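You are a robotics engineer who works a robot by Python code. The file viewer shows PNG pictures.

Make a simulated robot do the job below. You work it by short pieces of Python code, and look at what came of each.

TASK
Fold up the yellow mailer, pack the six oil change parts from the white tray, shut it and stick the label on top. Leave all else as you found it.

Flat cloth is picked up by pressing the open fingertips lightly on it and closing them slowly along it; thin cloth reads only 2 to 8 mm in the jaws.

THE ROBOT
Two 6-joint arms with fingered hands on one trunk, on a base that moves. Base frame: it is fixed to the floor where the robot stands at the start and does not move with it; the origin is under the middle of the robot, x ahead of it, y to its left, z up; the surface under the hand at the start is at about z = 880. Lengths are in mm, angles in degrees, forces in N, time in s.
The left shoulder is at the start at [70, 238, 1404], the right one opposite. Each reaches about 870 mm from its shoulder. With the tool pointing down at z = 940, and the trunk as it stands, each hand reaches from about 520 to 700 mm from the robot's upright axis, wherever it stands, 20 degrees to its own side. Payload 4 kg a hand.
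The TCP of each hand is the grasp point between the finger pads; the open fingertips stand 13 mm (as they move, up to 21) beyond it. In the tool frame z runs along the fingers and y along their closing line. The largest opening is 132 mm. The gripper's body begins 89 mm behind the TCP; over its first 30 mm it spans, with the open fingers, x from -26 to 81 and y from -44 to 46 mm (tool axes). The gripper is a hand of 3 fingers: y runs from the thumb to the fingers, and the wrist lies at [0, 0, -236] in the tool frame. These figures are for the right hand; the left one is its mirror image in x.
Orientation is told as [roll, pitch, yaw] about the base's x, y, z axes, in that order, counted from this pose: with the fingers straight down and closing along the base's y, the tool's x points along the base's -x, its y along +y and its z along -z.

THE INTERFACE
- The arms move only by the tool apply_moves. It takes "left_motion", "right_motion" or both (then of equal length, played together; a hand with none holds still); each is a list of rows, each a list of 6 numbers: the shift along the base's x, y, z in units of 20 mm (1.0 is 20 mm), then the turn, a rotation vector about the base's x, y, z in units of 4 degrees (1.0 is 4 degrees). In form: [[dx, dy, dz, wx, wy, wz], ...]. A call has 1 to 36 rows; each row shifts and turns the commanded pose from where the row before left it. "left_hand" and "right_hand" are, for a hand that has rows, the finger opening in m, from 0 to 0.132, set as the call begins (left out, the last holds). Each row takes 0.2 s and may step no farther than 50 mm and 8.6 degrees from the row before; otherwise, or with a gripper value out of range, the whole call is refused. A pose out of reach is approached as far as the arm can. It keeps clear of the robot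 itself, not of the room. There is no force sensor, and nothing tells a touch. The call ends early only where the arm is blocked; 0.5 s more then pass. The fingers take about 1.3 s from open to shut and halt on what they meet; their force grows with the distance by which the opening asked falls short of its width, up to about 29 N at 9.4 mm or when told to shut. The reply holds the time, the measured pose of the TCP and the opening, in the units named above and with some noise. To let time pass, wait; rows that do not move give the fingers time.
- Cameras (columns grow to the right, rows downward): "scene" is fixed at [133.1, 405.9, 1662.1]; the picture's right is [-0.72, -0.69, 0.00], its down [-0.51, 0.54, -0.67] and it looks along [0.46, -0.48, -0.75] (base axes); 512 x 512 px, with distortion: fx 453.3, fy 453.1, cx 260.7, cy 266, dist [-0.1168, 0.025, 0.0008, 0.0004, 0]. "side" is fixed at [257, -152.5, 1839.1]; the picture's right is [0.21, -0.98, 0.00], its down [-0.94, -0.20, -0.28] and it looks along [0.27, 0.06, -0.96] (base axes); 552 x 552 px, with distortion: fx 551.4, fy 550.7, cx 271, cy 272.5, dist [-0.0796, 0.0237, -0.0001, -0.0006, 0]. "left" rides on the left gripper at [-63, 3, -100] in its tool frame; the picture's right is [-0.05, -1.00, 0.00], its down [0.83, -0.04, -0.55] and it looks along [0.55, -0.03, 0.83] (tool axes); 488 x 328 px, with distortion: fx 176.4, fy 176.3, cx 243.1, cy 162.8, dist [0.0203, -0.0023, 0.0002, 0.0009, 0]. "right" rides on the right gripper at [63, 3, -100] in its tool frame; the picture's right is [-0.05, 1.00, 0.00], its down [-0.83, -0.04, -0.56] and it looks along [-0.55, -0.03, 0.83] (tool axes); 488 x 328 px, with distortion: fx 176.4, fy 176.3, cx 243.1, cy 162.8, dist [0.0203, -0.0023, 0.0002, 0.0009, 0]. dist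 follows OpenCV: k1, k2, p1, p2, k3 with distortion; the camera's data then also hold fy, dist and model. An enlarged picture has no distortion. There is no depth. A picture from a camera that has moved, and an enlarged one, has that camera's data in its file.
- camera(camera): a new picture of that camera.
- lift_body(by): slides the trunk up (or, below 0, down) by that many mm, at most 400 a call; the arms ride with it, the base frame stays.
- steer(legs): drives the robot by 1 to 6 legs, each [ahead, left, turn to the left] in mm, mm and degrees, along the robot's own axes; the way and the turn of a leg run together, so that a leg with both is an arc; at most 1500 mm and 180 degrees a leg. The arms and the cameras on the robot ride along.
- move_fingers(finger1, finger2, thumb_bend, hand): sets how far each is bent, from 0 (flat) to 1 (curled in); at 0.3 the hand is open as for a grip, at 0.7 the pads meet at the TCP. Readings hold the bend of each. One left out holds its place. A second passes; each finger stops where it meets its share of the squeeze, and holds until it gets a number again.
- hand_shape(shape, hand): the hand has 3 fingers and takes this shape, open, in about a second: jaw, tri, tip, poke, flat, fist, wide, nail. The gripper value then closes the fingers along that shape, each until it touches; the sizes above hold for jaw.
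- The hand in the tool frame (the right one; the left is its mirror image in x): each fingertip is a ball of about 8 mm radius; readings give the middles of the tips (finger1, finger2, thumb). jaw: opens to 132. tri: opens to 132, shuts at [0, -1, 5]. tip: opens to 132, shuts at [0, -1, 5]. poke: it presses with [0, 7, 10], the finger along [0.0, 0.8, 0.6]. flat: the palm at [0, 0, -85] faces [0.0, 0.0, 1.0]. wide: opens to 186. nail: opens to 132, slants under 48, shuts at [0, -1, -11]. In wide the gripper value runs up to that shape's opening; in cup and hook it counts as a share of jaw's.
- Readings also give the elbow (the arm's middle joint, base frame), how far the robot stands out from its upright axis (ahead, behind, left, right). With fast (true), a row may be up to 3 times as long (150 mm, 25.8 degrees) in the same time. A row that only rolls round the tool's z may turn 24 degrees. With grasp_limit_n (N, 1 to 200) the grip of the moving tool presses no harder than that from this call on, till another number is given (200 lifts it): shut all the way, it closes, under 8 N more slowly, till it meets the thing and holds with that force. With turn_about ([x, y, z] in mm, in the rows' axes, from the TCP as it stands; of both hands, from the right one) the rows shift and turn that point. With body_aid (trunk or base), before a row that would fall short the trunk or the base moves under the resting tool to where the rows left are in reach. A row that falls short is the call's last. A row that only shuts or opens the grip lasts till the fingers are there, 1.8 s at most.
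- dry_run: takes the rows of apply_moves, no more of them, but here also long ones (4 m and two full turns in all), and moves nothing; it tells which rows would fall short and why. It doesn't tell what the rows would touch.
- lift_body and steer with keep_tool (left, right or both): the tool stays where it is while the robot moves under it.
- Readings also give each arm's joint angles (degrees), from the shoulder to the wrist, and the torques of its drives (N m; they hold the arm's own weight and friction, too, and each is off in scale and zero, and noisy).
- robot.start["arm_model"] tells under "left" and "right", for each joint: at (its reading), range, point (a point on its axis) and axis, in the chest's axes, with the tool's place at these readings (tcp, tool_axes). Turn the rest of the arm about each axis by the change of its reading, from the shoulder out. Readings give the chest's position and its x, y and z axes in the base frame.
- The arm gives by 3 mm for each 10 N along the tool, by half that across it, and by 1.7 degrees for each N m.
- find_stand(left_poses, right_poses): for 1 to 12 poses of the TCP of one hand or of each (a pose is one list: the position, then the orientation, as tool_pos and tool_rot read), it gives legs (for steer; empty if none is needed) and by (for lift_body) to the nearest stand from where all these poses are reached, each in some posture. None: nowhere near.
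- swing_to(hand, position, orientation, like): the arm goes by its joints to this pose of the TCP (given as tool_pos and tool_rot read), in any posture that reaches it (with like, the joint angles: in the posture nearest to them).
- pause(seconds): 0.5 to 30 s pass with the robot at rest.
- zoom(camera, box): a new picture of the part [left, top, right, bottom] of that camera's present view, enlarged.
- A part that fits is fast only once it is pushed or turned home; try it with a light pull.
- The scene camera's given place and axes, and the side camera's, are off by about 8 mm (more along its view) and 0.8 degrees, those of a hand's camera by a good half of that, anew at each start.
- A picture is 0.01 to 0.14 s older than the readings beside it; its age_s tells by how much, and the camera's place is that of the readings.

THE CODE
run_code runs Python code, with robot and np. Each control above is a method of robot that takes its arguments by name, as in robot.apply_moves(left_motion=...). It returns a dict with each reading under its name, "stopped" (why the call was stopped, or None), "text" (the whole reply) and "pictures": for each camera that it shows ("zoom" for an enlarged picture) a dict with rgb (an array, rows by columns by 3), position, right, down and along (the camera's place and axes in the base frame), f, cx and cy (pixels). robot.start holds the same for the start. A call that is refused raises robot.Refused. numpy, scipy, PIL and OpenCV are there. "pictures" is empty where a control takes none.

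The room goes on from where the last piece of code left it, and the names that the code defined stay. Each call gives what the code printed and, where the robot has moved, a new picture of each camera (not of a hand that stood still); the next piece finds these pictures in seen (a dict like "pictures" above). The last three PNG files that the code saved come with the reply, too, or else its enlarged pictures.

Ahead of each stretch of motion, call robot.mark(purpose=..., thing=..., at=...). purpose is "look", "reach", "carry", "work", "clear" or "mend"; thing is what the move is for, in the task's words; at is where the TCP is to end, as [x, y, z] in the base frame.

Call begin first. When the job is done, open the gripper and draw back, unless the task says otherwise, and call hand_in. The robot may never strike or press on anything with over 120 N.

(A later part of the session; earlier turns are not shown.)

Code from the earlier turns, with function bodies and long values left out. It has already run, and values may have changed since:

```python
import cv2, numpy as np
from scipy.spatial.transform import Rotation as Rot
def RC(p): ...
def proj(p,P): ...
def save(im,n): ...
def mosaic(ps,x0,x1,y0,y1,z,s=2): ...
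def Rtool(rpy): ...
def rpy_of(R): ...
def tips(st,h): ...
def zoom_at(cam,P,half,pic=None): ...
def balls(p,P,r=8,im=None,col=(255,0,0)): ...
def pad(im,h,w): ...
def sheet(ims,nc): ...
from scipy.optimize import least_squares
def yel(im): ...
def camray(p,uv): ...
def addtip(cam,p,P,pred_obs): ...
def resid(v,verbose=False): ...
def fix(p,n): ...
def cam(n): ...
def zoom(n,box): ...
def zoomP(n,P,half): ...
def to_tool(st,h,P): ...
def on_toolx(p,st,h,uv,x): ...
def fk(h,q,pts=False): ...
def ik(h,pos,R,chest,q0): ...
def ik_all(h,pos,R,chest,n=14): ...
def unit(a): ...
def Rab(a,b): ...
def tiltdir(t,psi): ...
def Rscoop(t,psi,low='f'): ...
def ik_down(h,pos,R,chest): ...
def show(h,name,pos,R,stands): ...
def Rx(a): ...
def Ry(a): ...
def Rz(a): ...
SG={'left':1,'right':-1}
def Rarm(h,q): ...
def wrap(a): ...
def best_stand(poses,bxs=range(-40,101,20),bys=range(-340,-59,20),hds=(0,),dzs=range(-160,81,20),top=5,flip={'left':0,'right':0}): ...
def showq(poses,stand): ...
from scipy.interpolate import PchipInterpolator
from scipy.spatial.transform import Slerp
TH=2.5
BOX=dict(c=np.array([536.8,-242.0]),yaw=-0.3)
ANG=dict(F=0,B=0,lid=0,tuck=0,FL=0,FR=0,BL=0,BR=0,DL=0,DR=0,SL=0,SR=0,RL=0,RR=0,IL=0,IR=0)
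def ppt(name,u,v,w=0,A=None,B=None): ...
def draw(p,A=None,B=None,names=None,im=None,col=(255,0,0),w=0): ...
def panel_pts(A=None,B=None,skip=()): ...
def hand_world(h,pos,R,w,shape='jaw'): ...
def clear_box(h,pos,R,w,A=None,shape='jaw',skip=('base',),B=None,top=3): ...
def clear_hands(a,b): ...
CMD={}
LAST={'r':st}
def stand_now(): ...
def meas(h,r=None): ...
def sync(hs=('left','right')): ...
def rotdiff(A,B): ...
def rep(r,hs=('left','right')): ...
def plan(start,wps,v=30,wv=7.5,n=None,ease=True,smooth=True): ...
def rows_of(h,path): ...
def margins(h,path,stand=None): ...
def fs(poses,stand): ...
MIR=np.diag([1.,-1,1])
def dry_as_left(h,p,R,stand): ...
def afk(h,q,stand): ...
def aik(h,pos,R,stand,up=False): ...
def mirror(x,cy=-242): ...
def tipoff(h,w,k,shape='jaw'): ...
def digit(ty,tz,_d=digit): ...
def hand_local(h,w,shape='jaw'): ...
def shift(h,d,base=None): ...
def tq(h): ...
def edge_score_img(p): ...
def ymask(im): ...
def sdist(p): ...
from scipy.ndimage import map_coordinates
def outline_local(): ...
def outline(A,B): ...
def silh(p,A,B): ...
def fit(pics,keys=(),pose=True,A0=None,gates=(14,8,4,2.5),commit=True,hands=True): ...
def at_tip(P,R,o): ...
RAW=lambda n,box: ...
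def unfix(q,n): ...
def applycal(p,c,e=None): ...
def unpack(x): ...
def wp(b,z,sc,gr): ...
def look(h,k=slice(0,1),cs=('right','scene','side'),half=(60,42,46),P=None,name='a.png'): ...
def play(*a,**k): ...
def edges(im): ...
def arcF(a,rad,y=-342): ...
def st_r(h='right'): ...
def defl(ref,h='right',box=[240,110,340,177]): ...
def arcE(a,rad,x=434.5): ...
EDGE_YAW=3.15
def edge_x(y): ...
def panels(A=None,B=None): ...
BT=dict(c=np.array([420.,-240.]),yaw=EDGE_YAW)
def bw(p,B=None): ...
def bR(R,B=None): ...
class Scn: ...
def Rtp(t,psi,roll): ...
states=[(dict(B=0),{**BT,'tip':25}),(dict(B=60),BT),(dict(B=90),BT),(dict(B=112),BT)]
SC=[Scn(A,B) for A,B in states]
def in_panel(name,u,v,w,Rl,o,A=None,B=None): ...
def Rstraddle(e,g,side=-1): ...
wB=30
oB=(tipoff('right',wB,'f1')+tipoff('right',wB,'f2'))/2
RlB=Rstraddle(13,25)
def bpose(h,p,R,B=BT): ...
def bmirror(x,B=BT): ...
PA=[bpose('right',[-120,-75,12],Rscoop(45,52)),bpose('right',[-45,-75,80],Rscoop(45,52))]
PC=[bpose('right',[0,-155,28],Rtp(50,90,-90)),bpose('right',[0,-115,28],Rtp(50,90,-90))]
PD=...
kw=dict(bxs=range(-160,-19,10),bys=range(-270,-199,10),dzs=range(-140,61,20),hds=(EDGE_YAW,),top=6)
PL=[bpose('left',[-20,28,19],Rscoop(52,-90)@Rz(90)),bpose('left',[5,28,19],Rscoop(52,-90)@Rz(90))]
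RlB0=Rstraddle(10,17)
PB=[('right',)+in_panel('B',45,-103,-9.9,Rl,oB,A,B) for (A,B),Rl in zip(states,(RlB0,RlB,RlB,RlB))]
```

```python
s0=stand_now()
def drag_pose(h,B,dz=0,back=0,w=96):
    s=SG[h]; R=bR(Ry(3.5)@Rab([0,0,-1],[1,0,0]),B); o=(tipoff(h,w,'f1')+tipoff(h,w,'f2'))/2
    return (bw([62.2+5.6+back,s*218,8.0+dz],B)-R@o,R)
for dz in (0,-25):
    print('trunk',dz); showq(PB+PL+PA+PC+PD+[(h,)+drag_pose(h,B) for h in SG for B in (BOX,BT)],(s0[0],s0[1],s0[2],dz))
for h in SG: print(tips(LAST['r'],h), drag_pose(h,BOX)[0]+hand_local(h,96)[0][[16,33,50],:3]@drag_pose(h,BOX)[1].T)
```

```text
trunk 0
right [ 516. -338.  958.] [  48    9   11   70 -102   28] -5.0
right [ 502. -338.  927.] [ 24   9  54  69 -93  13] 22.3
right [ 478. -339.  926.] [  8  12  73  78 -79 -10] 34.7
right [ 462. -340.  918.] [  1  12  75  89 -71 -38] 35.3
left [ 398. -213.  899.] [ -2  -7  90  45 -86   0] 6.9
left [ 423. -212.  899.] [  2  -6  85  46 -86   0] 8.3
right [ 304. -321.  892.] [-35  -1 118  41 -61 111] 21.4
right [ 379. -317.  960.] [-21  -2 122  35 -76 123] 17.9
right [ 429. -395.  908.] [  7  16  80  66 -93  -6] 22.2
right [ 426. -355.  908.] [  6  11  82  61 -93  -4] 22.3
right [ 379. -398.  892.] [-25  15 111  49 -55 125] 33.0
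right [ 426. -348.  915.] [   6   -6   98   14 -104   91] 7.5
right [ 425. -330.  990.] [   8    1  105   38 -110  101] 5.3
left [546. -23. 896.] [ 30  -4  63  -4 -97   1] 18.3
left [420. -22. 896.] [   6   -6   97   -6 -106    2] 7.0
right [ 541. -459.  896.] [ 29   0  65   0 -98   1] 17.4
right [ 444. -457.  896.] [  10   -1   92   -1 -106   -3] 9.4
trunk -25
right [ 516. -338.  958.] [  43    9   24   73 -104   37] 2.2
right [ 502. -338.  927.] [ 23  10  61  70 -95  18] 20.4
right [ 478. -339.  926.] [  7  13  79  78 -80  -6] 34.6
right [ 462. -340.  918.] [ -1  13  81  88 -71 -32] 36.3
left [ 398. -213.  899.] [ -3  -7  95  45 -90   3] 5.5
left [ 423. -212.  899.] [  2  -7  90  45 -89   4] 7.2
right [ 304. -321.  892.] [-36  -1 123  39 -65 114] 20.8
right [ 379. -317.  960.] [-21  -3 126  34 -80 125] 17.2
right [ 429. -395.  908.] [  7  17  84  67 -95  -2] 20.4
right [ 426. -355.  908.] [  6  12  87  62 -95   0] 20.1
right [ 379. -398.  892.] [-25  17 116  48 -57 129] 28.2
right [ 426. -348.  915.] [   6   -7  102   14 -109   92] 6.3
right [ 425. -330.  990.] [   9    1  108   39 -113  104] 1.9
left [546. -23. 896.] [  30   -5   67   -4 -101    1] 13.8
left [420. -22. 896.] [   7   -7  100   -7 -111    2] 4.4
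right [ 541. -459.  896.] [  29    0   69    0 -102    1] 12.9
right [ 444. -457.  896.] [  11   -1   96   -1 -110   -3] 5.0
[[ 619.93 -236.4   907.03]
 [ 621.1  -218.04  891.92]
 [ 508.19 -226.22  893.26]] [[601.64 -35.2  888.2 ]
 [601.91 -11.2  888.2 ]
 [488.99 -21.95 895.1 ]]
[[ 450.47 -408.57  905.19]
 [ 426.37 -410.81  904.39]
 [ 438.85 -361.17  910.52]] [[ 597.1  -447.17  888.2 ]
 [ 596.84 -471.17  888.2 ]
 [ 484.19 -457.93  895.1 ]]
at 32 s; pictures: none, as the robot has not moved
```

```python
def drag_pose(h,B,dz=0,back=0):
    s=SG[h]; R=bR(Ry(3.0)@Rab([0,0,-1],[1,0,0]),B); o=np.array([0,74.5,5.0])
    return (bw([62.2+5.6+back,s*218,8.0+dz],B)-R@o,R)
gl=drag_pose('left',BOX,9,7); gr=drag_pose('right',BOX,9,7)
pl=plan(CMD['left'],[shift('left',[0,8,22]),(gl[0]+[0,-30,14],Slerp([0,1],Rot.from_matrix([CMD['left'][1],gl[1]]))(0.9).as_matrix()),gl],n=15)
pr=plan(CMD['right'],[(CMD['right'][0]+[10,-8,22],Slerp([0,1],Rot.from_matrix([CMD['right'][1],gr[1]]))(0.12).as_matrix()),(gr[0]+[-12,8,10],Slerp([0,1],Rot.from_matrix([CMD['right'][1],gr[1]]))(0.87).as_matrix()),gr],n=15)
sc=Scn()
print(margins('left',pl),margins('right',pr)); print([round(sc.d('left',p,R,132)) for p,R in pl],[round(sc.d('right',p,R,132)) for p,R in pr])
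print(np.abs(np.array(rows_of('right',pr))[:,3:]).max()*4)
robot.mark(purpose='reach',thing='yellow mailer: rear edges of its side panels',at=gr[0].tolist())
r=play(left=pl,right=pr,lw=132,rw=132)
r=robot.hand_shape(shape='jaw',hand='right'); rep(r); st_r('left'); st_r('right')
save(sheet([draw(cam('left'),im=balls(cam('left'),tips(r,'left'))),draw(cam('right'),im=balls(cam('right'),tips(r,'right')))],2),'a.png')
```

```text
(5.9, array([1., 1., 4., 4., 3., 2.])) (0.1, array([2., 1., 3., 1., 3., 7.]))
[6, 18, 19, 20, 21, 21, 21, 21, 20, 20, 20, 23, 21, 13, 8] [4, 15, 16, 16, 16, 16, 16, 16, 16, 16, 16, 16, 15, 11, 8]
6.382364241292804
t 35.3 stopped None stand [ -13.9 -225.4    0.1   -1.1]
left [536.6 -20.6 906.8] w 132.0 q [  27   -4   70   -4 -100    1]  err [1.96 1.86 0.71] rot [-0.1  -0.1  -0.07]
right [ 531.4 -458.   906.8] w 132.0 q [  26   -1   72    0 -101    1]  err [1.56 0.43 0.71] rot [0.1  0.2  0.03]
t 36.2 stopped None stand [ -13.9 -225.4    0.1   -1.1]
left [536.3 -20.7 906.7] w 132.0 q [  27   -4   71   -4 -100    1]  err [1.66 1.76 0.61] rot [-0.2  -0.1  -0.07]
right [ 531.4 -457.7  906.8] w 132.0 q [  26   -1   72    0 -101    1]  err [1.56 0.73 0.71] rot [0.1  0.2  0.03]
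err [1.7 1.8 0.6] tips [[-11.7, 73.9, 5.0], [11.8, 74.6, 5.5], [-0.3, -75.7, 3.8]] w 132.0 world [[609.7, -33.3, 898.0], [610.7, -9.8, 897.4], [460.5, -20.1, 906.7]] tq [ 9.96  1.42  4.89  0.29 -0.08  0.08]
err [1.6 0.7 0.7] tips [[12.5, 73.7, 4.6], [-12.3, 73.2, 4.7], [-0.3, -74.8, 4.4]] w 132.0 world [[604.9, -446.0, 898.1], [604.1, -470.7, 898.0], [456.5, -457.2, 906.6]] tq [16.62 -0.29  5.71 -0.15  0.05  0.17]
at 36 s; pictures: scene, right, left, side, a.png
```

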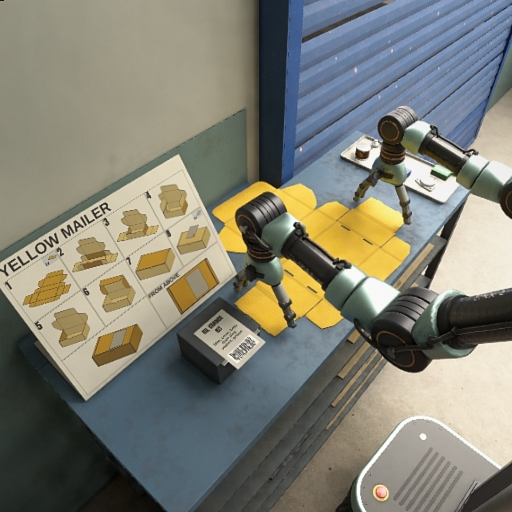

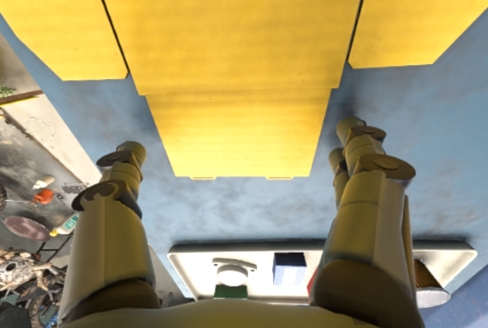

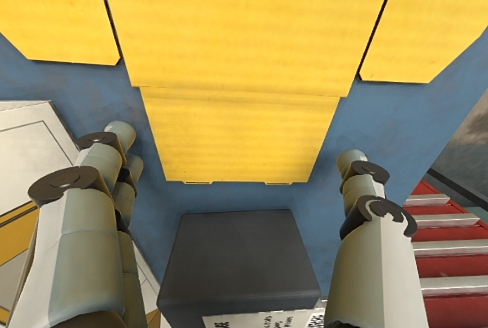

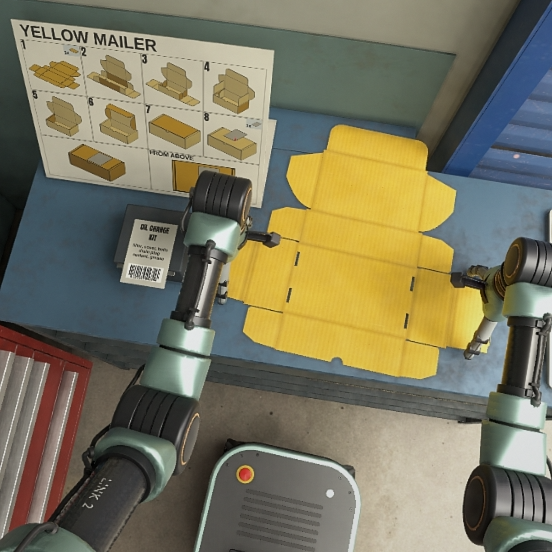

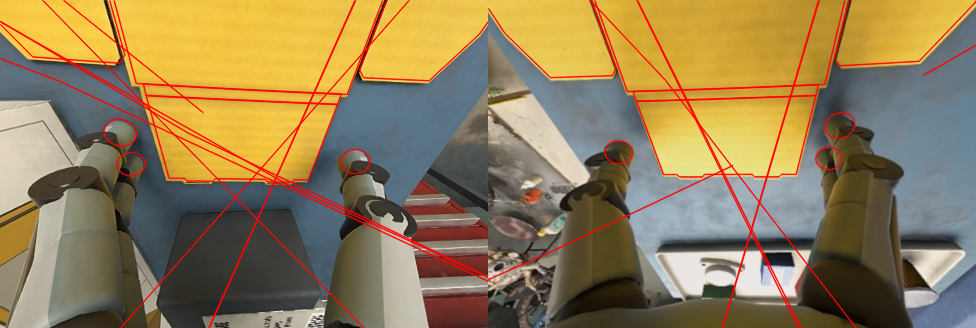

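```python
_proj=proj
def proj(p,P):
    uv=_proj(p,P); Q=(np.atleast_2d(np.array(P,float))-p['position'])@RC(p).T
    uv[(Q[:,0]**2+Q[:,1]**2)>3.6*Q[:,2]**2]=-1e4; return uv
def fit_flat(p):
    x=np.r_[BOX['c'],BOX['yaw'],882.7]
    for gate in (8,4,2):
        Q=wp(x[:3],x[3],1,0); uv=proj(p,Q); h,w=p['rgb'].shape[:2]
        i=np.where((uv[:,0]>3)&(uv[:,0]<w-4)&(uv[:,1]>3)&(uv[:,1]<h-4))[0]; k=((Q[i]-p['position'])@p['along'])/p['f']
        ok=np.abs(map_coordinates(sdist(p),uv[i,::-1].T,order=1)*k)<gate; i=i[ok];k=k[ok]
        f=lambda x: map_coordinates(sdist(p),proj(p,wp(x[:3],x[3],1,0)[i])[:,::-1].T,order=1,mode='nearest')*k+0.3
        x=least_squares(f,x,loss='soft_l1',jac=lambda x:np.array([(f(x+e)-f(x-e))/(2*e.sum()) for e in np.diag([.3,.3,.1,.3])]).T).x
    print(x,len(i),np.std(f(x)))
print(BOX)
for h in SG: fit_flat(zoom(h,[60,0,420,242]))
```

```text
{'c': array([ 531.58, -240.44]), 'yaw': np.float64(-0.6314630160458554)}
[ 532.94 -239.4    -0.68  883.65] 106 0.2781058664905886
[ 531.79 -241.78   -0.56  882.73] 112 0.3612462478801704
at 36 s; pictures: 254_zoom.png, 255_zoom.png
```

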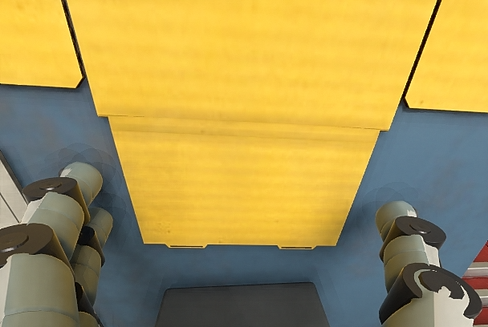

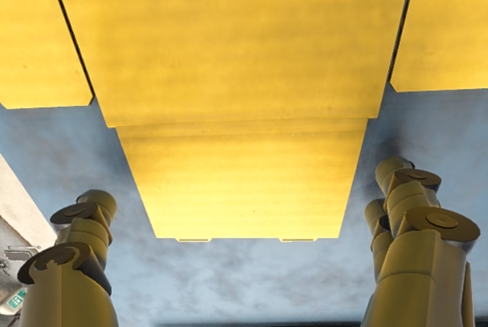

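```python
CMD['left']=(CMD['left'][0]+[1.3,1.4,0.5],CMD['left'][1]); CMD['right']=(CMD['right'][0]+[1.0,0.4,0.5],CMD['right'][1])
B_0=dict(BOX)
P={h:plan(CMD[h],[drag_pose(h,B_0,0.1,3)],n=2)+plan(drag_pose(h,B_0,0.1,3),[drag_pose(h,BT,0.1,-0.5)],n=13) for h in SG}
robot.mark(purpose='work',thing='yellow mailer: draw it to the bench edge',at=P['right'][-1][0].tolist())
r=play(left=P['left'],right=P['right']); st_r('left'); st_r('right')
BOX.update(c=BT['c'].copy(),yaw=BT['yaw'])
zs=zoom('side',[190,150,510,470]); zc=zoom('scene',[220,170,440,390]); fit([zs,zc]); save(draw(zs),'a.png')
```

```text
t 39.7 stopped None stand [ -13.9 -225.4    0.1    0.5]
left [398.5 -22.9 898.9] w 132.0 q [   1   -7  103   -7 -107    2]  err [-2.69 -0.19  1.71] rot [ 0.02 -0.4   0.05]
right [ 425.3 -458.3  895.7] w 131.5 q [   7   -1   97   -1 -106   -4]  err [ 0.15 -0.25 -1.49] rot [0.1  0.01 0.25]
err [-2.7 -0.2  1.7] tips [[-11.7, 73.9, 5.0], [11.8, 74.6, 5.5], [-0.3, -75.7, 3.8]] w 132.0 world [[472.6, -30.5, 890.6], [472.0, -7.0, 890.0], [322.8, -27.4, 898.5]] tq [ 3.49  0.38  3.93  0.24 -0.52  0.03]
err [ 0.1 -0.3 -1.5] tips [[12.5, 73.7, 4.6], [-12.3, 73.2, 4.7], [-0.3, -74.8, 4.4]] w 131.5 world [[497.8, -441.5, 887.3], [498.8, -466.2, 887.2], [350.5, -463.0, 895.2]] tq [10.68 -1.23  4.58 -0.05 -0.21  0.09]
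box [ 432.02 -237.35   -0.93] {} n 846 rms 1.19
at 40 s; pictures: scene, right, left, side, a.png
```

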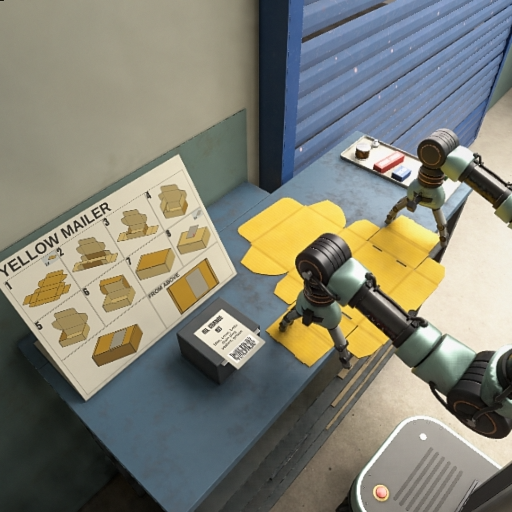

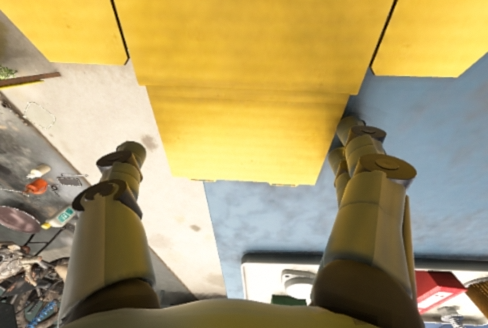

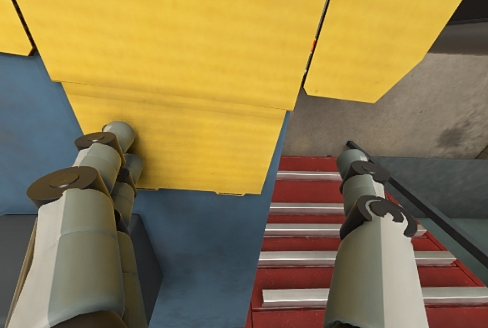

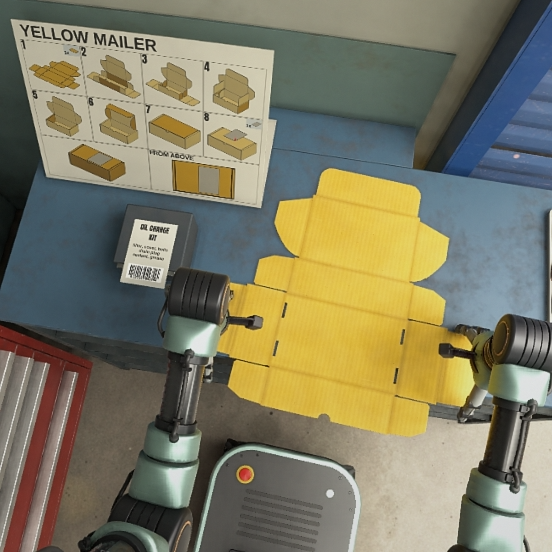

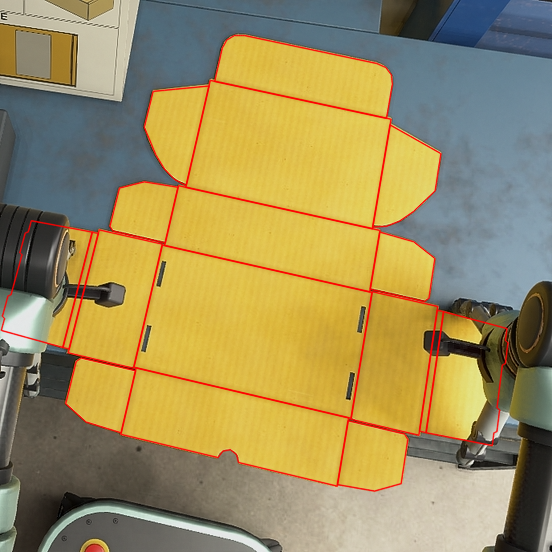

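```python
B_0=dict(BOX); g=drag_pose('left',B_0,-1.0,4)
pl=plan(CMD['left'],[shift('left',[4,0,5]),(g[0]+[-2,0,7],g[1]),g],n=5)+plan(g,[drag_pose('left',BT,-1.0,-1.0)],n=6)
robot.mark(purpose='mend',thing='yellow mailer: draw it to the bench edge',at=pl[-1][0].tolist())
r=play(left=pl); st_r('left')
BOX.update(c=BT['c'].copy(),yaw=BT['yaw'])
zs=zoom('side',[190,150,510,470]); zc=zoom('scene',[220,170,440,390]); fit([zs,zc]); save(draw(zs),'a.png')
```

```text
t 42.2 stopped None stand [ -13.9 -225.4    0.1    0.4]
left [399.8 -21.2 896.7] w 132.0 q [   2   -6  102   -7 -107    2]  err [-0.9   1.53  0.61] rot [ 0.   -0.    0.05]
right [ 425.5 -458.1  895.7] w 131.4 q [   6   -1   97   -1 -106   -4]  err [ 0.35 -0.05 -1.49] rot [ 0.11 -0.19  0.25]
err [-0.9  1.5  0.6] tips [[-11.7, 73.9, 5.0], [12.8, 73.8, 6.4], [-0.3, -75.7, 3.8]] w 132.0 world [[473.9, -28.8, 887.8], [472.3, -4.3, 886.4], [324.1, -25.7, 896.9]] tq [ 5.51 -0.1   4.81  0.19 -0.24  0.15]
box [ 417.34 -240.86    2.78] {} n 807 rms 1.22
at 42 s; pictures: scene, side, a.png
```

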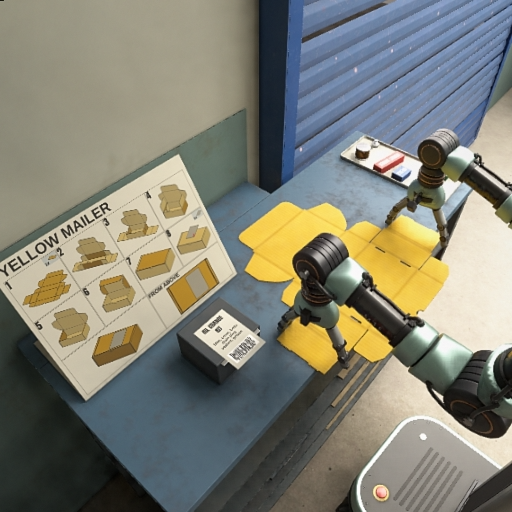

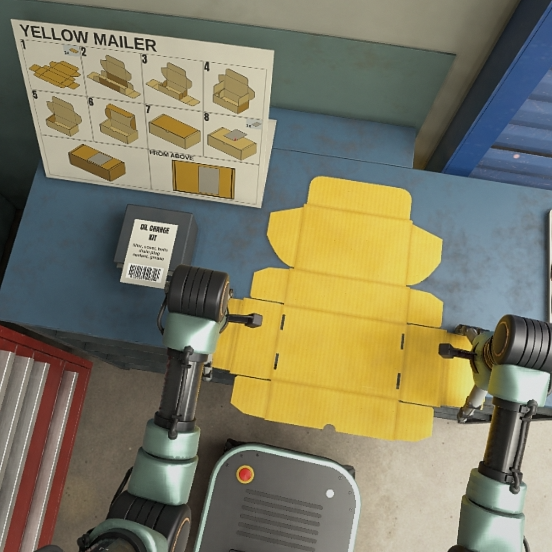

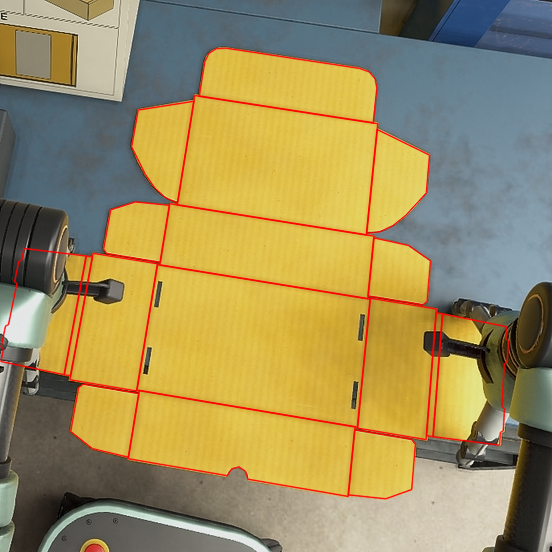

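```python
BT=dict(BOX); TIP=22
states=[(dict(B=0),{**BT,'tip':TIP}),(dict(B=60),BT),(dict(B=90),BT),(dict(B=112),BT)]
SC=[Scn(A,B) for A,B in states]
RlB0=Rstraddle(10,15)
PB=[('right',)+in_panel('B',45,-188,-12,RlB0,oB,*states[0])]+[('right',)+in_panel('B',45,-103,-9.9,Rl,oB,A,B) for (A,B),Rl in zip(states,(RlB0,RlB,RlB,RlB))]
RHl=Ry(-6.7)@Rscoop(52,-90)@Rz(90)
PL=[bpose('left',[-20,28,19],RHl,BT),bpose('left',[-25,28,25],Ry(-TIP)@RHl,BT)]
PA=[bpose('right',[-120,-75,12],Rscoop(45,52),BT),bpose('right',[-45,-75,80],Rscoop(45,52),BT)]
for dz in (-80,-120,-160):
    print('trunk',dz); showq(PB+PL+PA+PC+PD[:1],(s0[0],s0[1],s0[2],dz))
for x in PB[:2]:
    C,rr,N=hand_world(*x,wB); print(SC[0].d(*x,wB,ex=('f1tip','f2tip'),names=True),C[N=='wrist'][-1],C[N=='cam'][0])
```

```text
trunk -80
right [ 522. -425.  948.] [  46   17   24   78 -112   41] 2.3
right [ 517. -340.  950.] [  35   10   46   80 -107   54] 7.9
right [ 499. -339.  927.] [ 21  11  74  73 -98  28] 17.0
right [ 475. -341.  926.] [  5  15  91  79 -82   4] 33.2
right [ 459. -341.  918.] [ -4  16  94  88 -70 -22] 39.3
left [ 396. -214.  899.] [ -5 -10 108  42 -93   4] -0.4
left [ 391. -214.  905.] [-16 -12 115  43 -80 -18] -6.9
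right [ 301. -322.  892.] [-37  -2 134  37 -72 120] 10.2
right [ 376. -318.  960.] [-18  -4 135  33 -89 131] 8.9
right [ 429. -395.  908.] [  7  20  94  71 -98   7] 17.0
right [ 426. -355.  908.] [  7  14  96  65 -99   9] 15.7
right [ 379. -398.  892.] [-25  22 125  48 -62 139] 18.5
trunk -120
right [ 522. -425.  948.] [  40   19   42   85 -114   54] 1.0
right [ 517. -340.  950.] [  34   11   56   84 -108   63] 6.5
right [ 499. -339.  927.] [  21   12   80   75 -100   35] 14.8
right [ 475. -341.  926.] [  6  17  97  80 -83  11] 32.0
right [ 459. -341.  918.] [ -4  19 101  88 -70 -15] 41.6
left [ 396. -214.  899.] [ -4 -11 114  41 -99   9] -3.9
left [ 391. -214.  905.] [-15 -15 122  40 -86 -14] -12.5
right [ 301. -322.  892.] [-36  -2 141  35 -78 125] 3.3
right [ 376. -318.  960.] [-14  -4 140  32 -96 136] 3.9
right [ 429. -395.  908.] [   8   22   99   74 -100   13] 14.9
right [ 426. -355.  908.] [   8   15  102   67 -102   15] 12.9
right [ 379. -398.  892.] [-25  27 132  48 -64 147] 12.3
trunk -160
right [ 522. -425.  948.] [  38   20   52   90 -115   63] 0.2
right [ 517. -340.  950.] [  33   12   63   87 -109   71] 5.6
right [ 499. -339.  927.] [  22   13   86   77 -102   41] 12.8
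right [ 475. -341.  926.] [  7  19 102  81 -84  18] 30.8
right [ 459. -341.  918.] [ -3  21 107  88 -70  -7] 36.9
left [ 396. -214.  899.] [  -2  -13  119   41 -105   13] -7.8
left [ 391. -214.  905.] [-14 -17 127  37 -92 -10] -19.3
right [ 301. -322.  892.] [-34  -3 147  34 -86 129] -3.0
right [ 376. -318.  960.] [  -9   -5  144   32 -105  140] -0.2
right [ 429. -395.  908.] [  10   25  104   78 -102   20] 13.0
right [ 426. -355.  908.] [  10   17  106   71 -105   22] 10.2
right [ 379. -398.  892.] [-23  34 137  50 -66 156] 6.7
('thtip-BR', 25.2, 'f2-table', 20.5) [ 573.65 -647.11 1008.03] [ 604.49 -503.82 1001.43]
('f2-BR', 1.3, 'f2-table', 22.6) [ 568.7  -562.26 1010.18] [ 599.54 -418.96 1003.58]
at 42 s; pictures: none, as the robot has not moved
```

```python
wL=64; oT=tipoff('left',wL,'th'); oF=tipoff('left',wL,'f2')
def Lsee(tip,roll,dz=0,Y=38,X=-59,t=52):
    """thumb on the base's front strip; roll lifts the rear fingers"""
    P=ppt('base',X,Y,TH/2,None,{**BT,'tip':tip})+[0,0,9.0+dz]+Rz(BT['yaw'])@[-8*np.sin(np.radians(tip)),0,0]
    R=bR(Rscoop(t,-90)@Rz(90)@Rz(roll),BT); return (P-R@oT,R)
for roll in (-40,-10,0,10,40):
    p,R=Lsee(0,roll); print(roll,(p+R@oF-p-R@oT).round(1))
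```

```text
-40 [ 52.4  40.3 -48.3]
-10 [ 76.8  19.7 -20.4]
0 [80.5 11.3 -9.5]
10 [81.8  2.6  1.8]
40 [ 71.  -23.   33.8]
at 42 s; pictures: none, as the robot has not moved
```

```python
DZ=75
gl=Lsee(0,8.4,7); gl=(gl[0]+[0,0,DZ],gl[1]); gr=(PB[0][1]+[0,0,DZ],PB[0][2])
def mixR(A,B,f): return Slerp([0,1],Rot.from_matrix([A,B]))(f).as_matrix()
pl=plan(CMD['left'],[(CMD['left'][0]+[4,-8,35],mixR(CMD['left'][1],gl[1],0.15)),gl],n=15)
pr=plan(CMD['right'],[(CMD['right'][0]+[8,0,30],mixR(CMD['right'][1],gr[1],0.08)),(gr[0]+[-30,0,-20],mixR(CMD['right'][1],gr[1],0.6)),gr],n=15)
sc=Scn(); print(margins('left',pl),margins('right',pr)); print([round(sc.d('left',p,R,100)) for p,R in pl],[round(sc.d('right',p,R,100)) for p,R in pr])
print(np.linalg.norm(np.array(rows_of('right',pr))[:,3:],axis=1).max()*4)
play(left=pl,right=pr,dry=True)
```

```text
(3.7, array([1., 3., 2., 6., 2., 2.])) (-5.5, array([4., 3., 8., 8., 5., 6.]))
[5, 22, 33, 40, 47, 53, 59, 64, 69, 74, 77, 79, 80, 80, 80] [10, 27, 38, 48, 56, 61, 65, 69, 71, 72, 74, 75, 76, 75, 74]
6.523349735883671
Traceback (most recent call last):
  File "code58", line 9, in <module>
    play(left=pl,right=pr,dry=True)
    ~~~~^^^^^^^^^^^^^^^^^^^^^^^^^^^
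  File "code36", line 7, in play
    with contextlib.redirect_stdout(b): r=_p2(*a,**k)
                                          ~~~^^^^^^^^
  File "code34", line 12, in play
    if not t.startswith('every row is in reach'): raise RuntimeError(t[:500])
                                                  ^^^^^^^^^^^^^^^^^^^^^^^^^^^
RuntimeError: right hand would fall short: row 3, 4, 5, 6, 7, 8, 9 (row 3: joint 5 at its end (1 is at the shoulder); short by 15.0 mm and 6.0 degrees; another posture of the arm reaches the last pose; with body_aid the robot looks for a place from which the rows are in reach)
right fingertips at the last pose, as now bent (base frame): [[562.0, -427.0, 960.0], [541.0, -433.0, 950.0], [490.0, -410.0, 1088.0]]
at 42 s; pictures: scene, side
```

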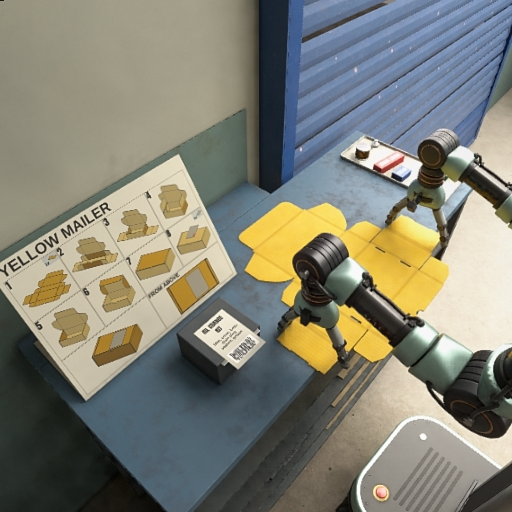

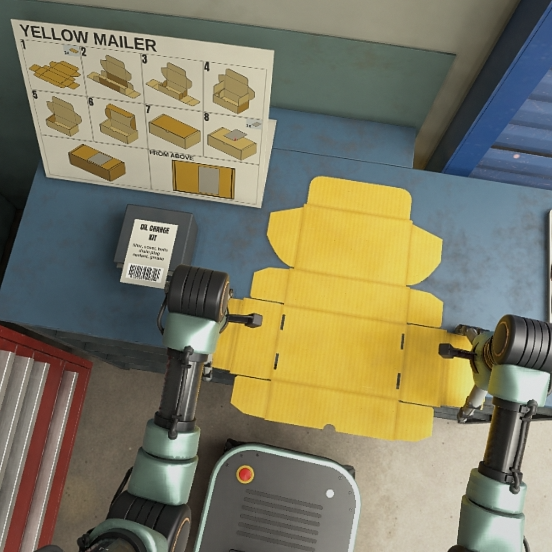

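```python
def planq(h,wps,start=None,n=None,v=32,wv=7.3,stand=None):
    stand=stand or stand_now(); pts=[start or CMD[h]]+[(np.array(p,float),R) for p,R in wps]
    Q=np.array([aik(h,p,R,stand)[0][0] for p,R in pts])
    c=[0]
    for (p,R),(q,S) in zip(pts[:-1],pts[1:]): c.append(c[-1]+max(np.linalg.norm(q-p)/v,np.linalg.norm(rotdiff(S,R))/wv,1e-2))
    c=np.array(c); F=PchipInterpolator(c,Q); ss=np.linspace(0,c[-1],200); D=[afk(h,F(s),stand) for s in ss]
    cost=np.r_[0,np.cumsum([max(np.linalg.norm(b[0]-a[0])/v,np.linalg.norm(rotdiff(b[1],a[1]))/wv,1e-4) for a,b in zip(D[:-1],D[1:])])]
    n=n or int(np.ceil(cost[-1]+1)); wts=np.ones(n)
    if n>3: wts[0]=wts[-1]=0.5
    s=np.interp(np.cumsum(wts)/wts.sum()*cost[-1],cost,ss); path=[afk(h,F(x),stand) for x in s]; path[-1]=pts[-1]
    return path
pr=planq('right',[(CMD['right'][0]+[8,0,22],mixR(CMD['right'][1],gr[1],0.08)),gr],n=15)
print(margins('right',pr),[round(sc.d('right',p,R,100)) for p,R in pr]); print(np.array([p for p,_ in pr]).round(0).tolist())
robot.mark(purpose='reach',thing='yellow mailer: base and back wall',at=PB[0][1].tolist())
r=play(left=pl,right=pr,lw=wL,rw=wB,quiet=True)
r=robot.lift_body(by=-DZ)
for h in SG: CMD[h]=shift(h,[0,0,-DZ])
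rep(r); st_r('left'); st_r('right')
```

```text
(0.9, array([4., 3., 7., 8., 3., 5.])) [5, 22, 38, 51, 63, 72, 80, 85, 89, 91, 91, 89, 85, 79, 74]
[[427.0, -459.0, 907.0], [443.0, -455.0, 925.0], [466.0, -447.0, 941.0], [486.0, -441.0, 958.0], [501.0, -437.0, 973.0], [512.0, -434.0, 987.0], [521.0, -432.0, 1000.0], [527.0, -431.0, 1010.0], [532.0, -430.0, 1018.0], [535.0, -430.0, 1025.0], [535.0, -429.0, 1028.0], [535.0, -429.0, 1030.0], [532.0, -428.0, 1029.0], [526.0, -426.0, 1026.0], [522.0, -425.0, 1023.0]]
t 48.0 stopped None stand [ -13.9 -225.4    0.1  -75.5]
left [ 394.9 -203.5  906.9] w 64.2 q [ -3  -6 106  46 -97   3]  err [-1.68  0.18  0.58] rot [-0.06  0.13 -0.04]
right [ 520.1 -425.   946.8] w 28.9 q [  44   17   27   79 -112   42]  err [-2.18 -0.28 -1.25] rot [ 0.34 -0.04 -0.05]
err [-1.7  0.2  0.6] tips [[-11.7, 41.1, 5.3], [12.0, 39.4, 4.5], [-0.2, -41.2, 4.2]] w 64.2 world [[434.5, -216.6, 917.4], [435.6, -201.3, 899.2], [354.1, -205.2, 899.8]] tq [ 4.06  0.06  4.36  1.18  0.21 -0.03]
err [-2.2 -0.3 -1.2] tips [[12.0, 22.5, 5.2], [-12.3, 22.0, 5.5], [-0.1, -24.3, 4.3]] w 28.9 world [[539.0, -419.7, 929.7], [517.3, -426.6, 921.2], [508.9, -417.6, 967.5]] tq [19.68  4.27  4.33  0.31 -0.43  0.08]
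at 48 s; pictures: scene, right, left, side
```

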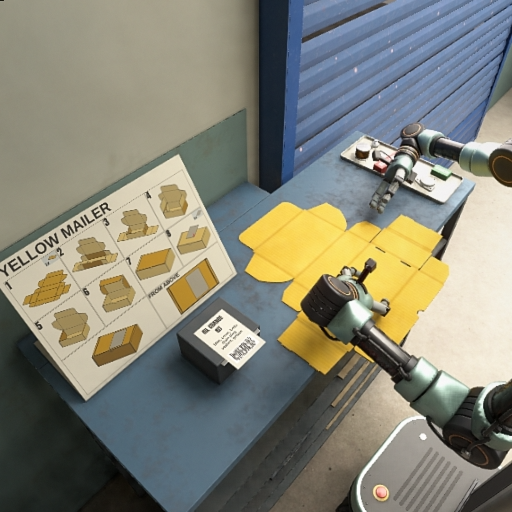

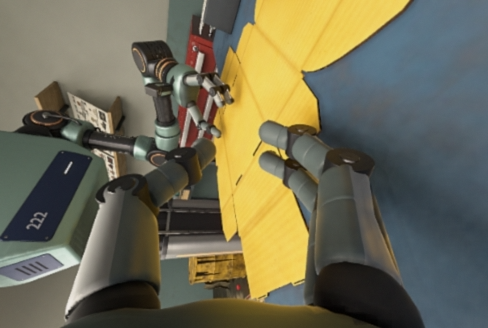

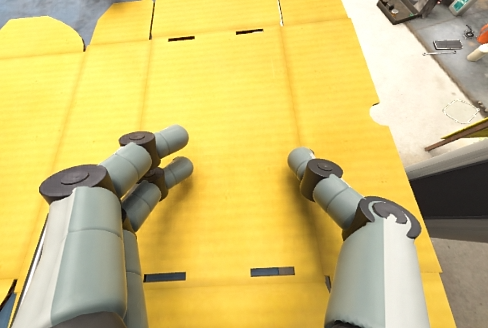

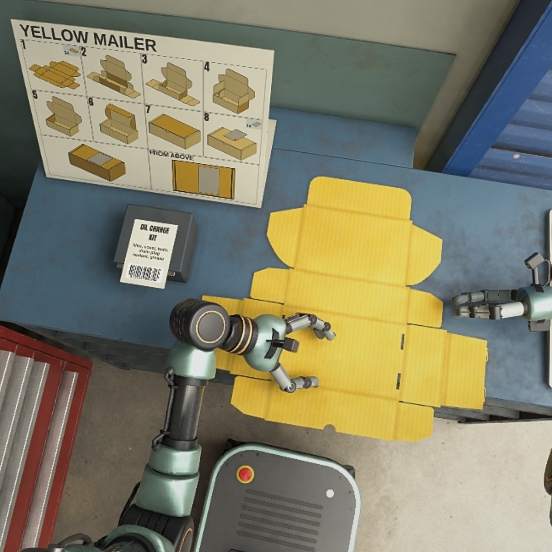

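```python
path=[Lsee(0,12,2)]+[Lsee(a,13+a*1.35,0) for a in (1,4,7.5,11,14.5,18,20.5,22)]
for (p,R),a in zip(path,(0,1,4,7.5,11,14.5,18,20.5,22)): print(a,Scn(None,{**BT,'tip':a}).d('left',p,R,wL,ex=('thtip',),names=True)[:2],end=';')
print(margins('left',path))
robot.mark(purpose='work',thing='yellow mailer: tip it about the bench edge',at=path[-1][0].tolist())
r=play(left=path,quiet=True); st_r('left')
BOX['tip']=22
save(sheet([draw(cam('right')),draw(zoom('scene',[230,160,450,380])),draw(zoom('side',[190,130,510,450]))],3),'a.png')
```

```text
0 ('f2tip-base', 6.4);1 ('f2tip-base', 5.7);4 ('f2tip-base', 5.9);7.5 ('f2tip-base', 6.3);11 ('f2tip-base', 6.8);14.5 ('f2tip-base', 7.5);18 ('th-base', 7.9);20.5 ('th-base', 7.7);22 ('th-base', 7.6);(-2.0, array([0., 1., 0., 0., 0., 5.]))
err [-3.  -0.9  2. ] tips [[-11.7, 41.1, 5.3], [12.0, 39.4, 4.5], [-0.2, -41.2, 4.2]] w 64.2 world [[405.0, -244.0, 935.7], [419.3, -231.2, 921.6], [350.4, -206.0, 885.9]] tq [ 3.79 -0.57  4.78  0.54  0.56 -0.2 ]
at 50 s; pictures: scene, left, side, a.png
```

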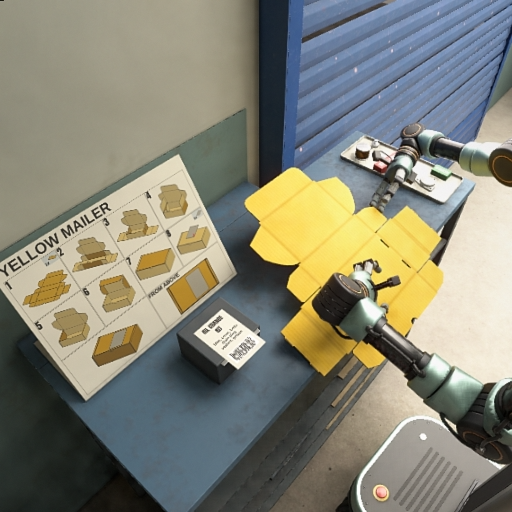

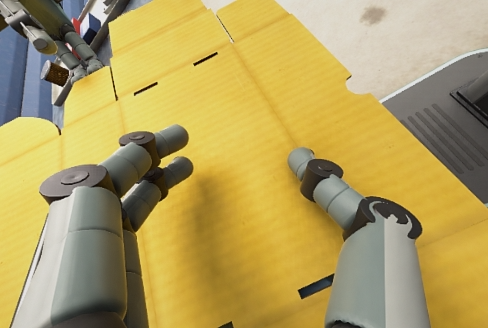

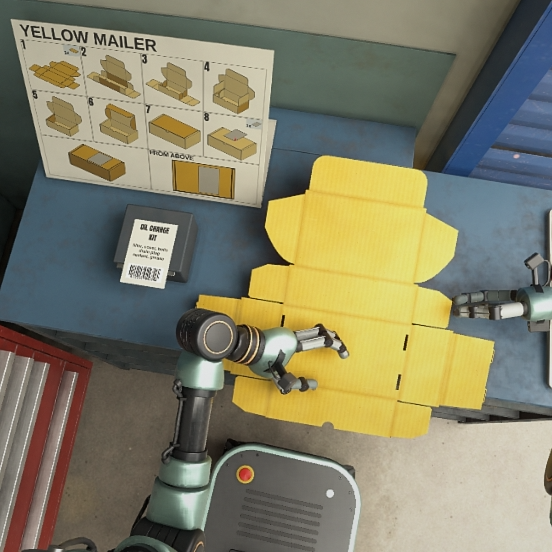

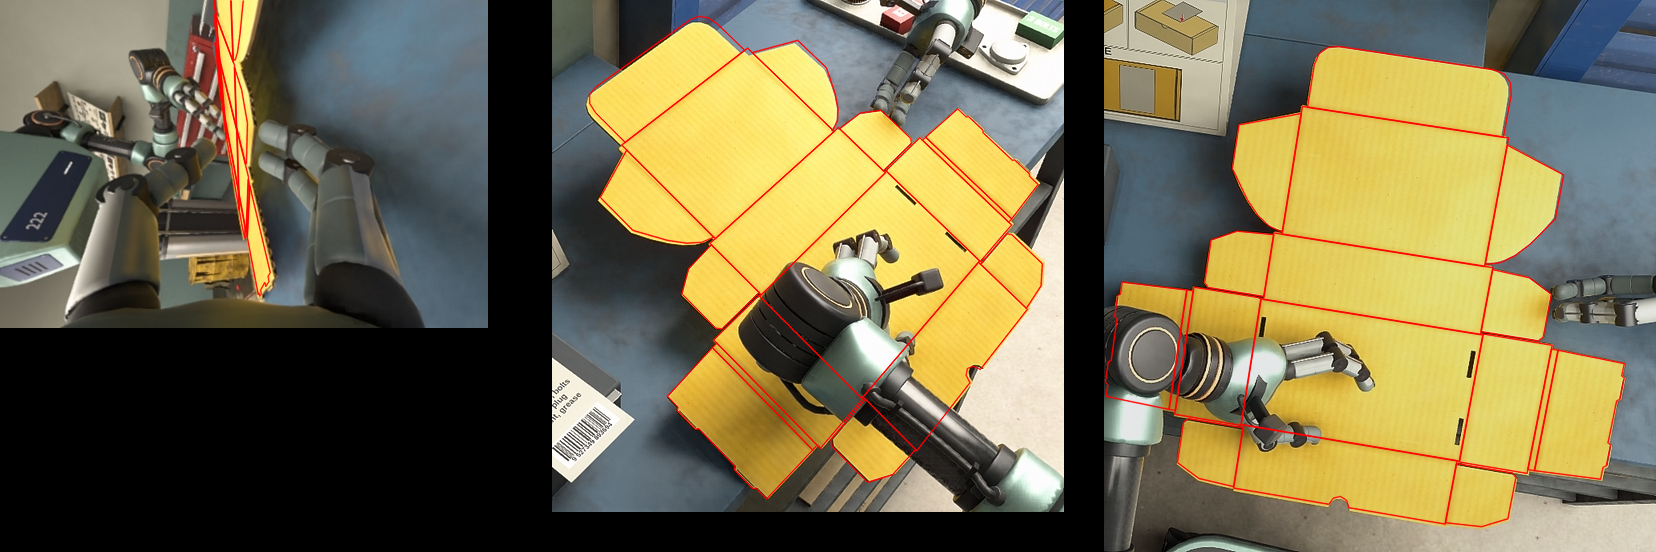

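```python
ins=in_panel('B',45,-102,-13,RlB0,oB,*states[0])
pr=plan(CMD['right'],[in_panel('B',45,-178,-14.5,RlB0,oB,*states[0]),ins],v=25)
print([round(SC[0].d('right',p,R,wB),1) for p,R in pr])
robot.mark(purpose='reach',thing='yellow mailer, back wall',at=ins[0].tolist())
r=play(right=pr,quiet=True); st_r('right')
z0=draw(cam('right'))
def rollfor(tip,gap=0):
    rs=np.arange(0,50,0.25); n=Rz(EDGE_YAW)@Ry(-tip)@[0,0,1]
    hs=[n@(Lsee(tip,x)[1]@(oF-oT)) for x in rs]; return float(np.interp(gap,hs,rs))
seq=[(21,2),(18,10),(14.5,19),(11,28),(7.5,38),(4.5,47),(2,54),(0,60),(0,63)]
pl=[Lsee(a,rollfor(a,-2.0),1.5-(0 if i<7 else 2.0*(i-6))) for i,(a,b) in enumerate(seq)]
pr=[in_panel('B',45,-102,-10.2,mixR(RlB0,RlB,min(b/50,1)),oB,dict(B=b),{**BT,'tip':a}) for a,b in seq]
print(margins('left',pl),margins('right',pr),[clear_hands(('left',*a,wL),('right',*b,wB)) for a,b in zip(pl,pr)][::3])
print(np.linalg.norm(np.array(rows_of('left',pl))[:,3:],axis=1)*4)
save(z0,'a.png')
```

```text
[np.float64(5.6), np.float64(4.9), np.float64(4.8), np.float64(3.9), np.float64(3.1)]
err [-0.7 -1.5  0.6] tips [[11.6, 22.8, 5.1], [-12.3, 22.0, 5.5], [-0.1, -24.3, 4.3]] w 28.9 world [[536.4, -335.3, 930.4], [514.9, -341.9, 922.3], [506.5, -332.8, 968.6]] tq [18.16  3.44  4.58  0.4  -0.44  0.07]
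(0.5, array([0., 0., 1., 0., 0., 4.])) (8.2, array([3., 0., 6., 1., 2., 4.])) [('f1-thtip', 114.9), ('f1tip-thtip', 111.4), ('f1tip-thtip', 107.7)]
[10.05  3.57  4.24  4.32  4.38  3.78  3.17  2.54  0.  ]
at 52 s; pictures: scene, right, side, a.png
```

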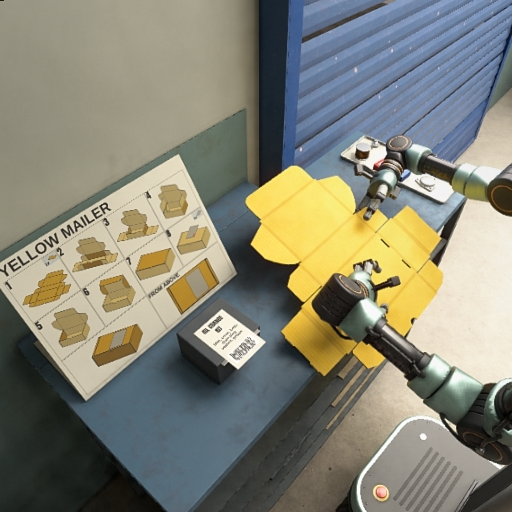

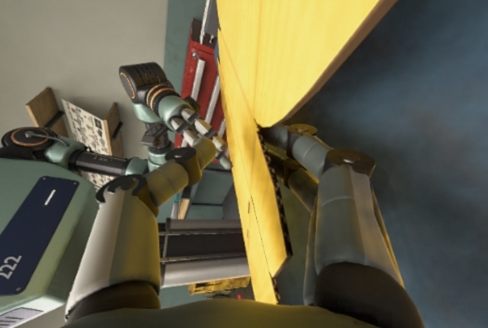

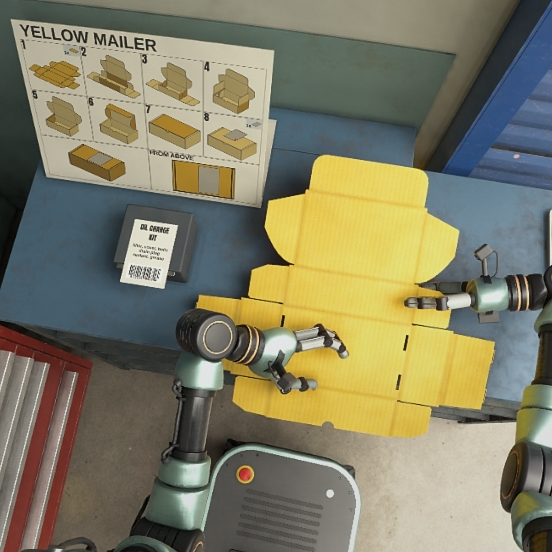

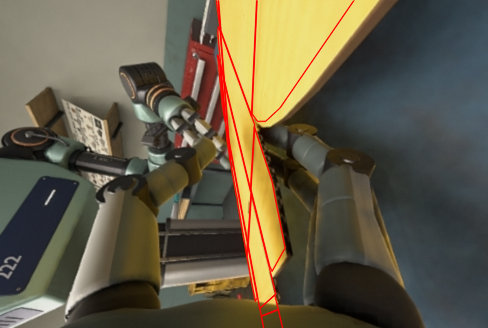

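```python
seq=[(21,2),(18,10),(14.5,19),(11,28),(7.5,38),(4.5,47),(2,54),(0,60),(0,63)]
dzs=[1.5]*7+[0,-1.5]
pl=[Lsee(22,37,0.7)]+[Lsee(a,rollfor(a,-2.0),d) for (a,b),d in zip(seq,dzs)]
pr=[in_panel('B',45,-102,-11,RlB0,oB,*states[0])]+pr
robot.mark(purpose='work',thing='yellow mailer: fold up the back wall',at=pr[-1][0].tolist())
r=play(left=pl,right=pr); st_r('left'); st_r('right')
BOX['tip']=0; BOX.pop('tip'); ANG['B']=62
zs=zoom('side',[190,130,510,450]); zc=zoom('scene',[230,140,470,380]); fit([zs,zc],keys=('B','lid','BR'),gates=(25,14,8,4,2.5))
save(sheet([draw(cam('right')),draw(zc),draw(zs)],3),'a.png')
```

```text
t 54.7 stopped None stand [ -13.9 -225.4    0.1  -75.9]
left [ 395.9 -204.4  903.1] w 63.6 q [ -3  -6 106  47 -96   3]  err [-0.8  -1.48  6.25] rot [-0.62 -0.82 -0.4 ]
right [ 493.7 -338.3  926.1] w 29.4 q [ 19  11  76  73 -97  26]  err [-3.    0.28 -1.47] rot [0.11 0.36 0.02]
err [-0.8 -1.5  6.2] tips [[-11.7, 41.1, 5.3], [12.2, 36.5, 4.7], [0.1, -42.8, 4.9]] w 63.6 world [[435.8, -216.9, 913.5], [433.6, -201.8, 894.5], [353.6, -207.0, 895.5]] tq [ 2.51  3.8   1.55 -2.82  0.52  0.61]
err [-3.   0.3 -1.5] tips [[11.5, 20.7, 3.7], [-11.3, 23.1, 4.8], [-0.1, -24.3, 4.3]] w 29.4 world [[517.1, -333.2, 926.1], [510.3, -342.7, 906.4], [471.2, -330.7, 932.8]] tq [17.48  2.53  7.11  1.21 -0.66  0.06]
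box [ 410.34 -229.62   -2.2 ] {'B': (47.6, 1), 'lid': (-0.3, 4), 'BR': (2.1, 19)} n 739 rms 1.23
at 55 s; pictures: scene, right, left, side, a.png
```

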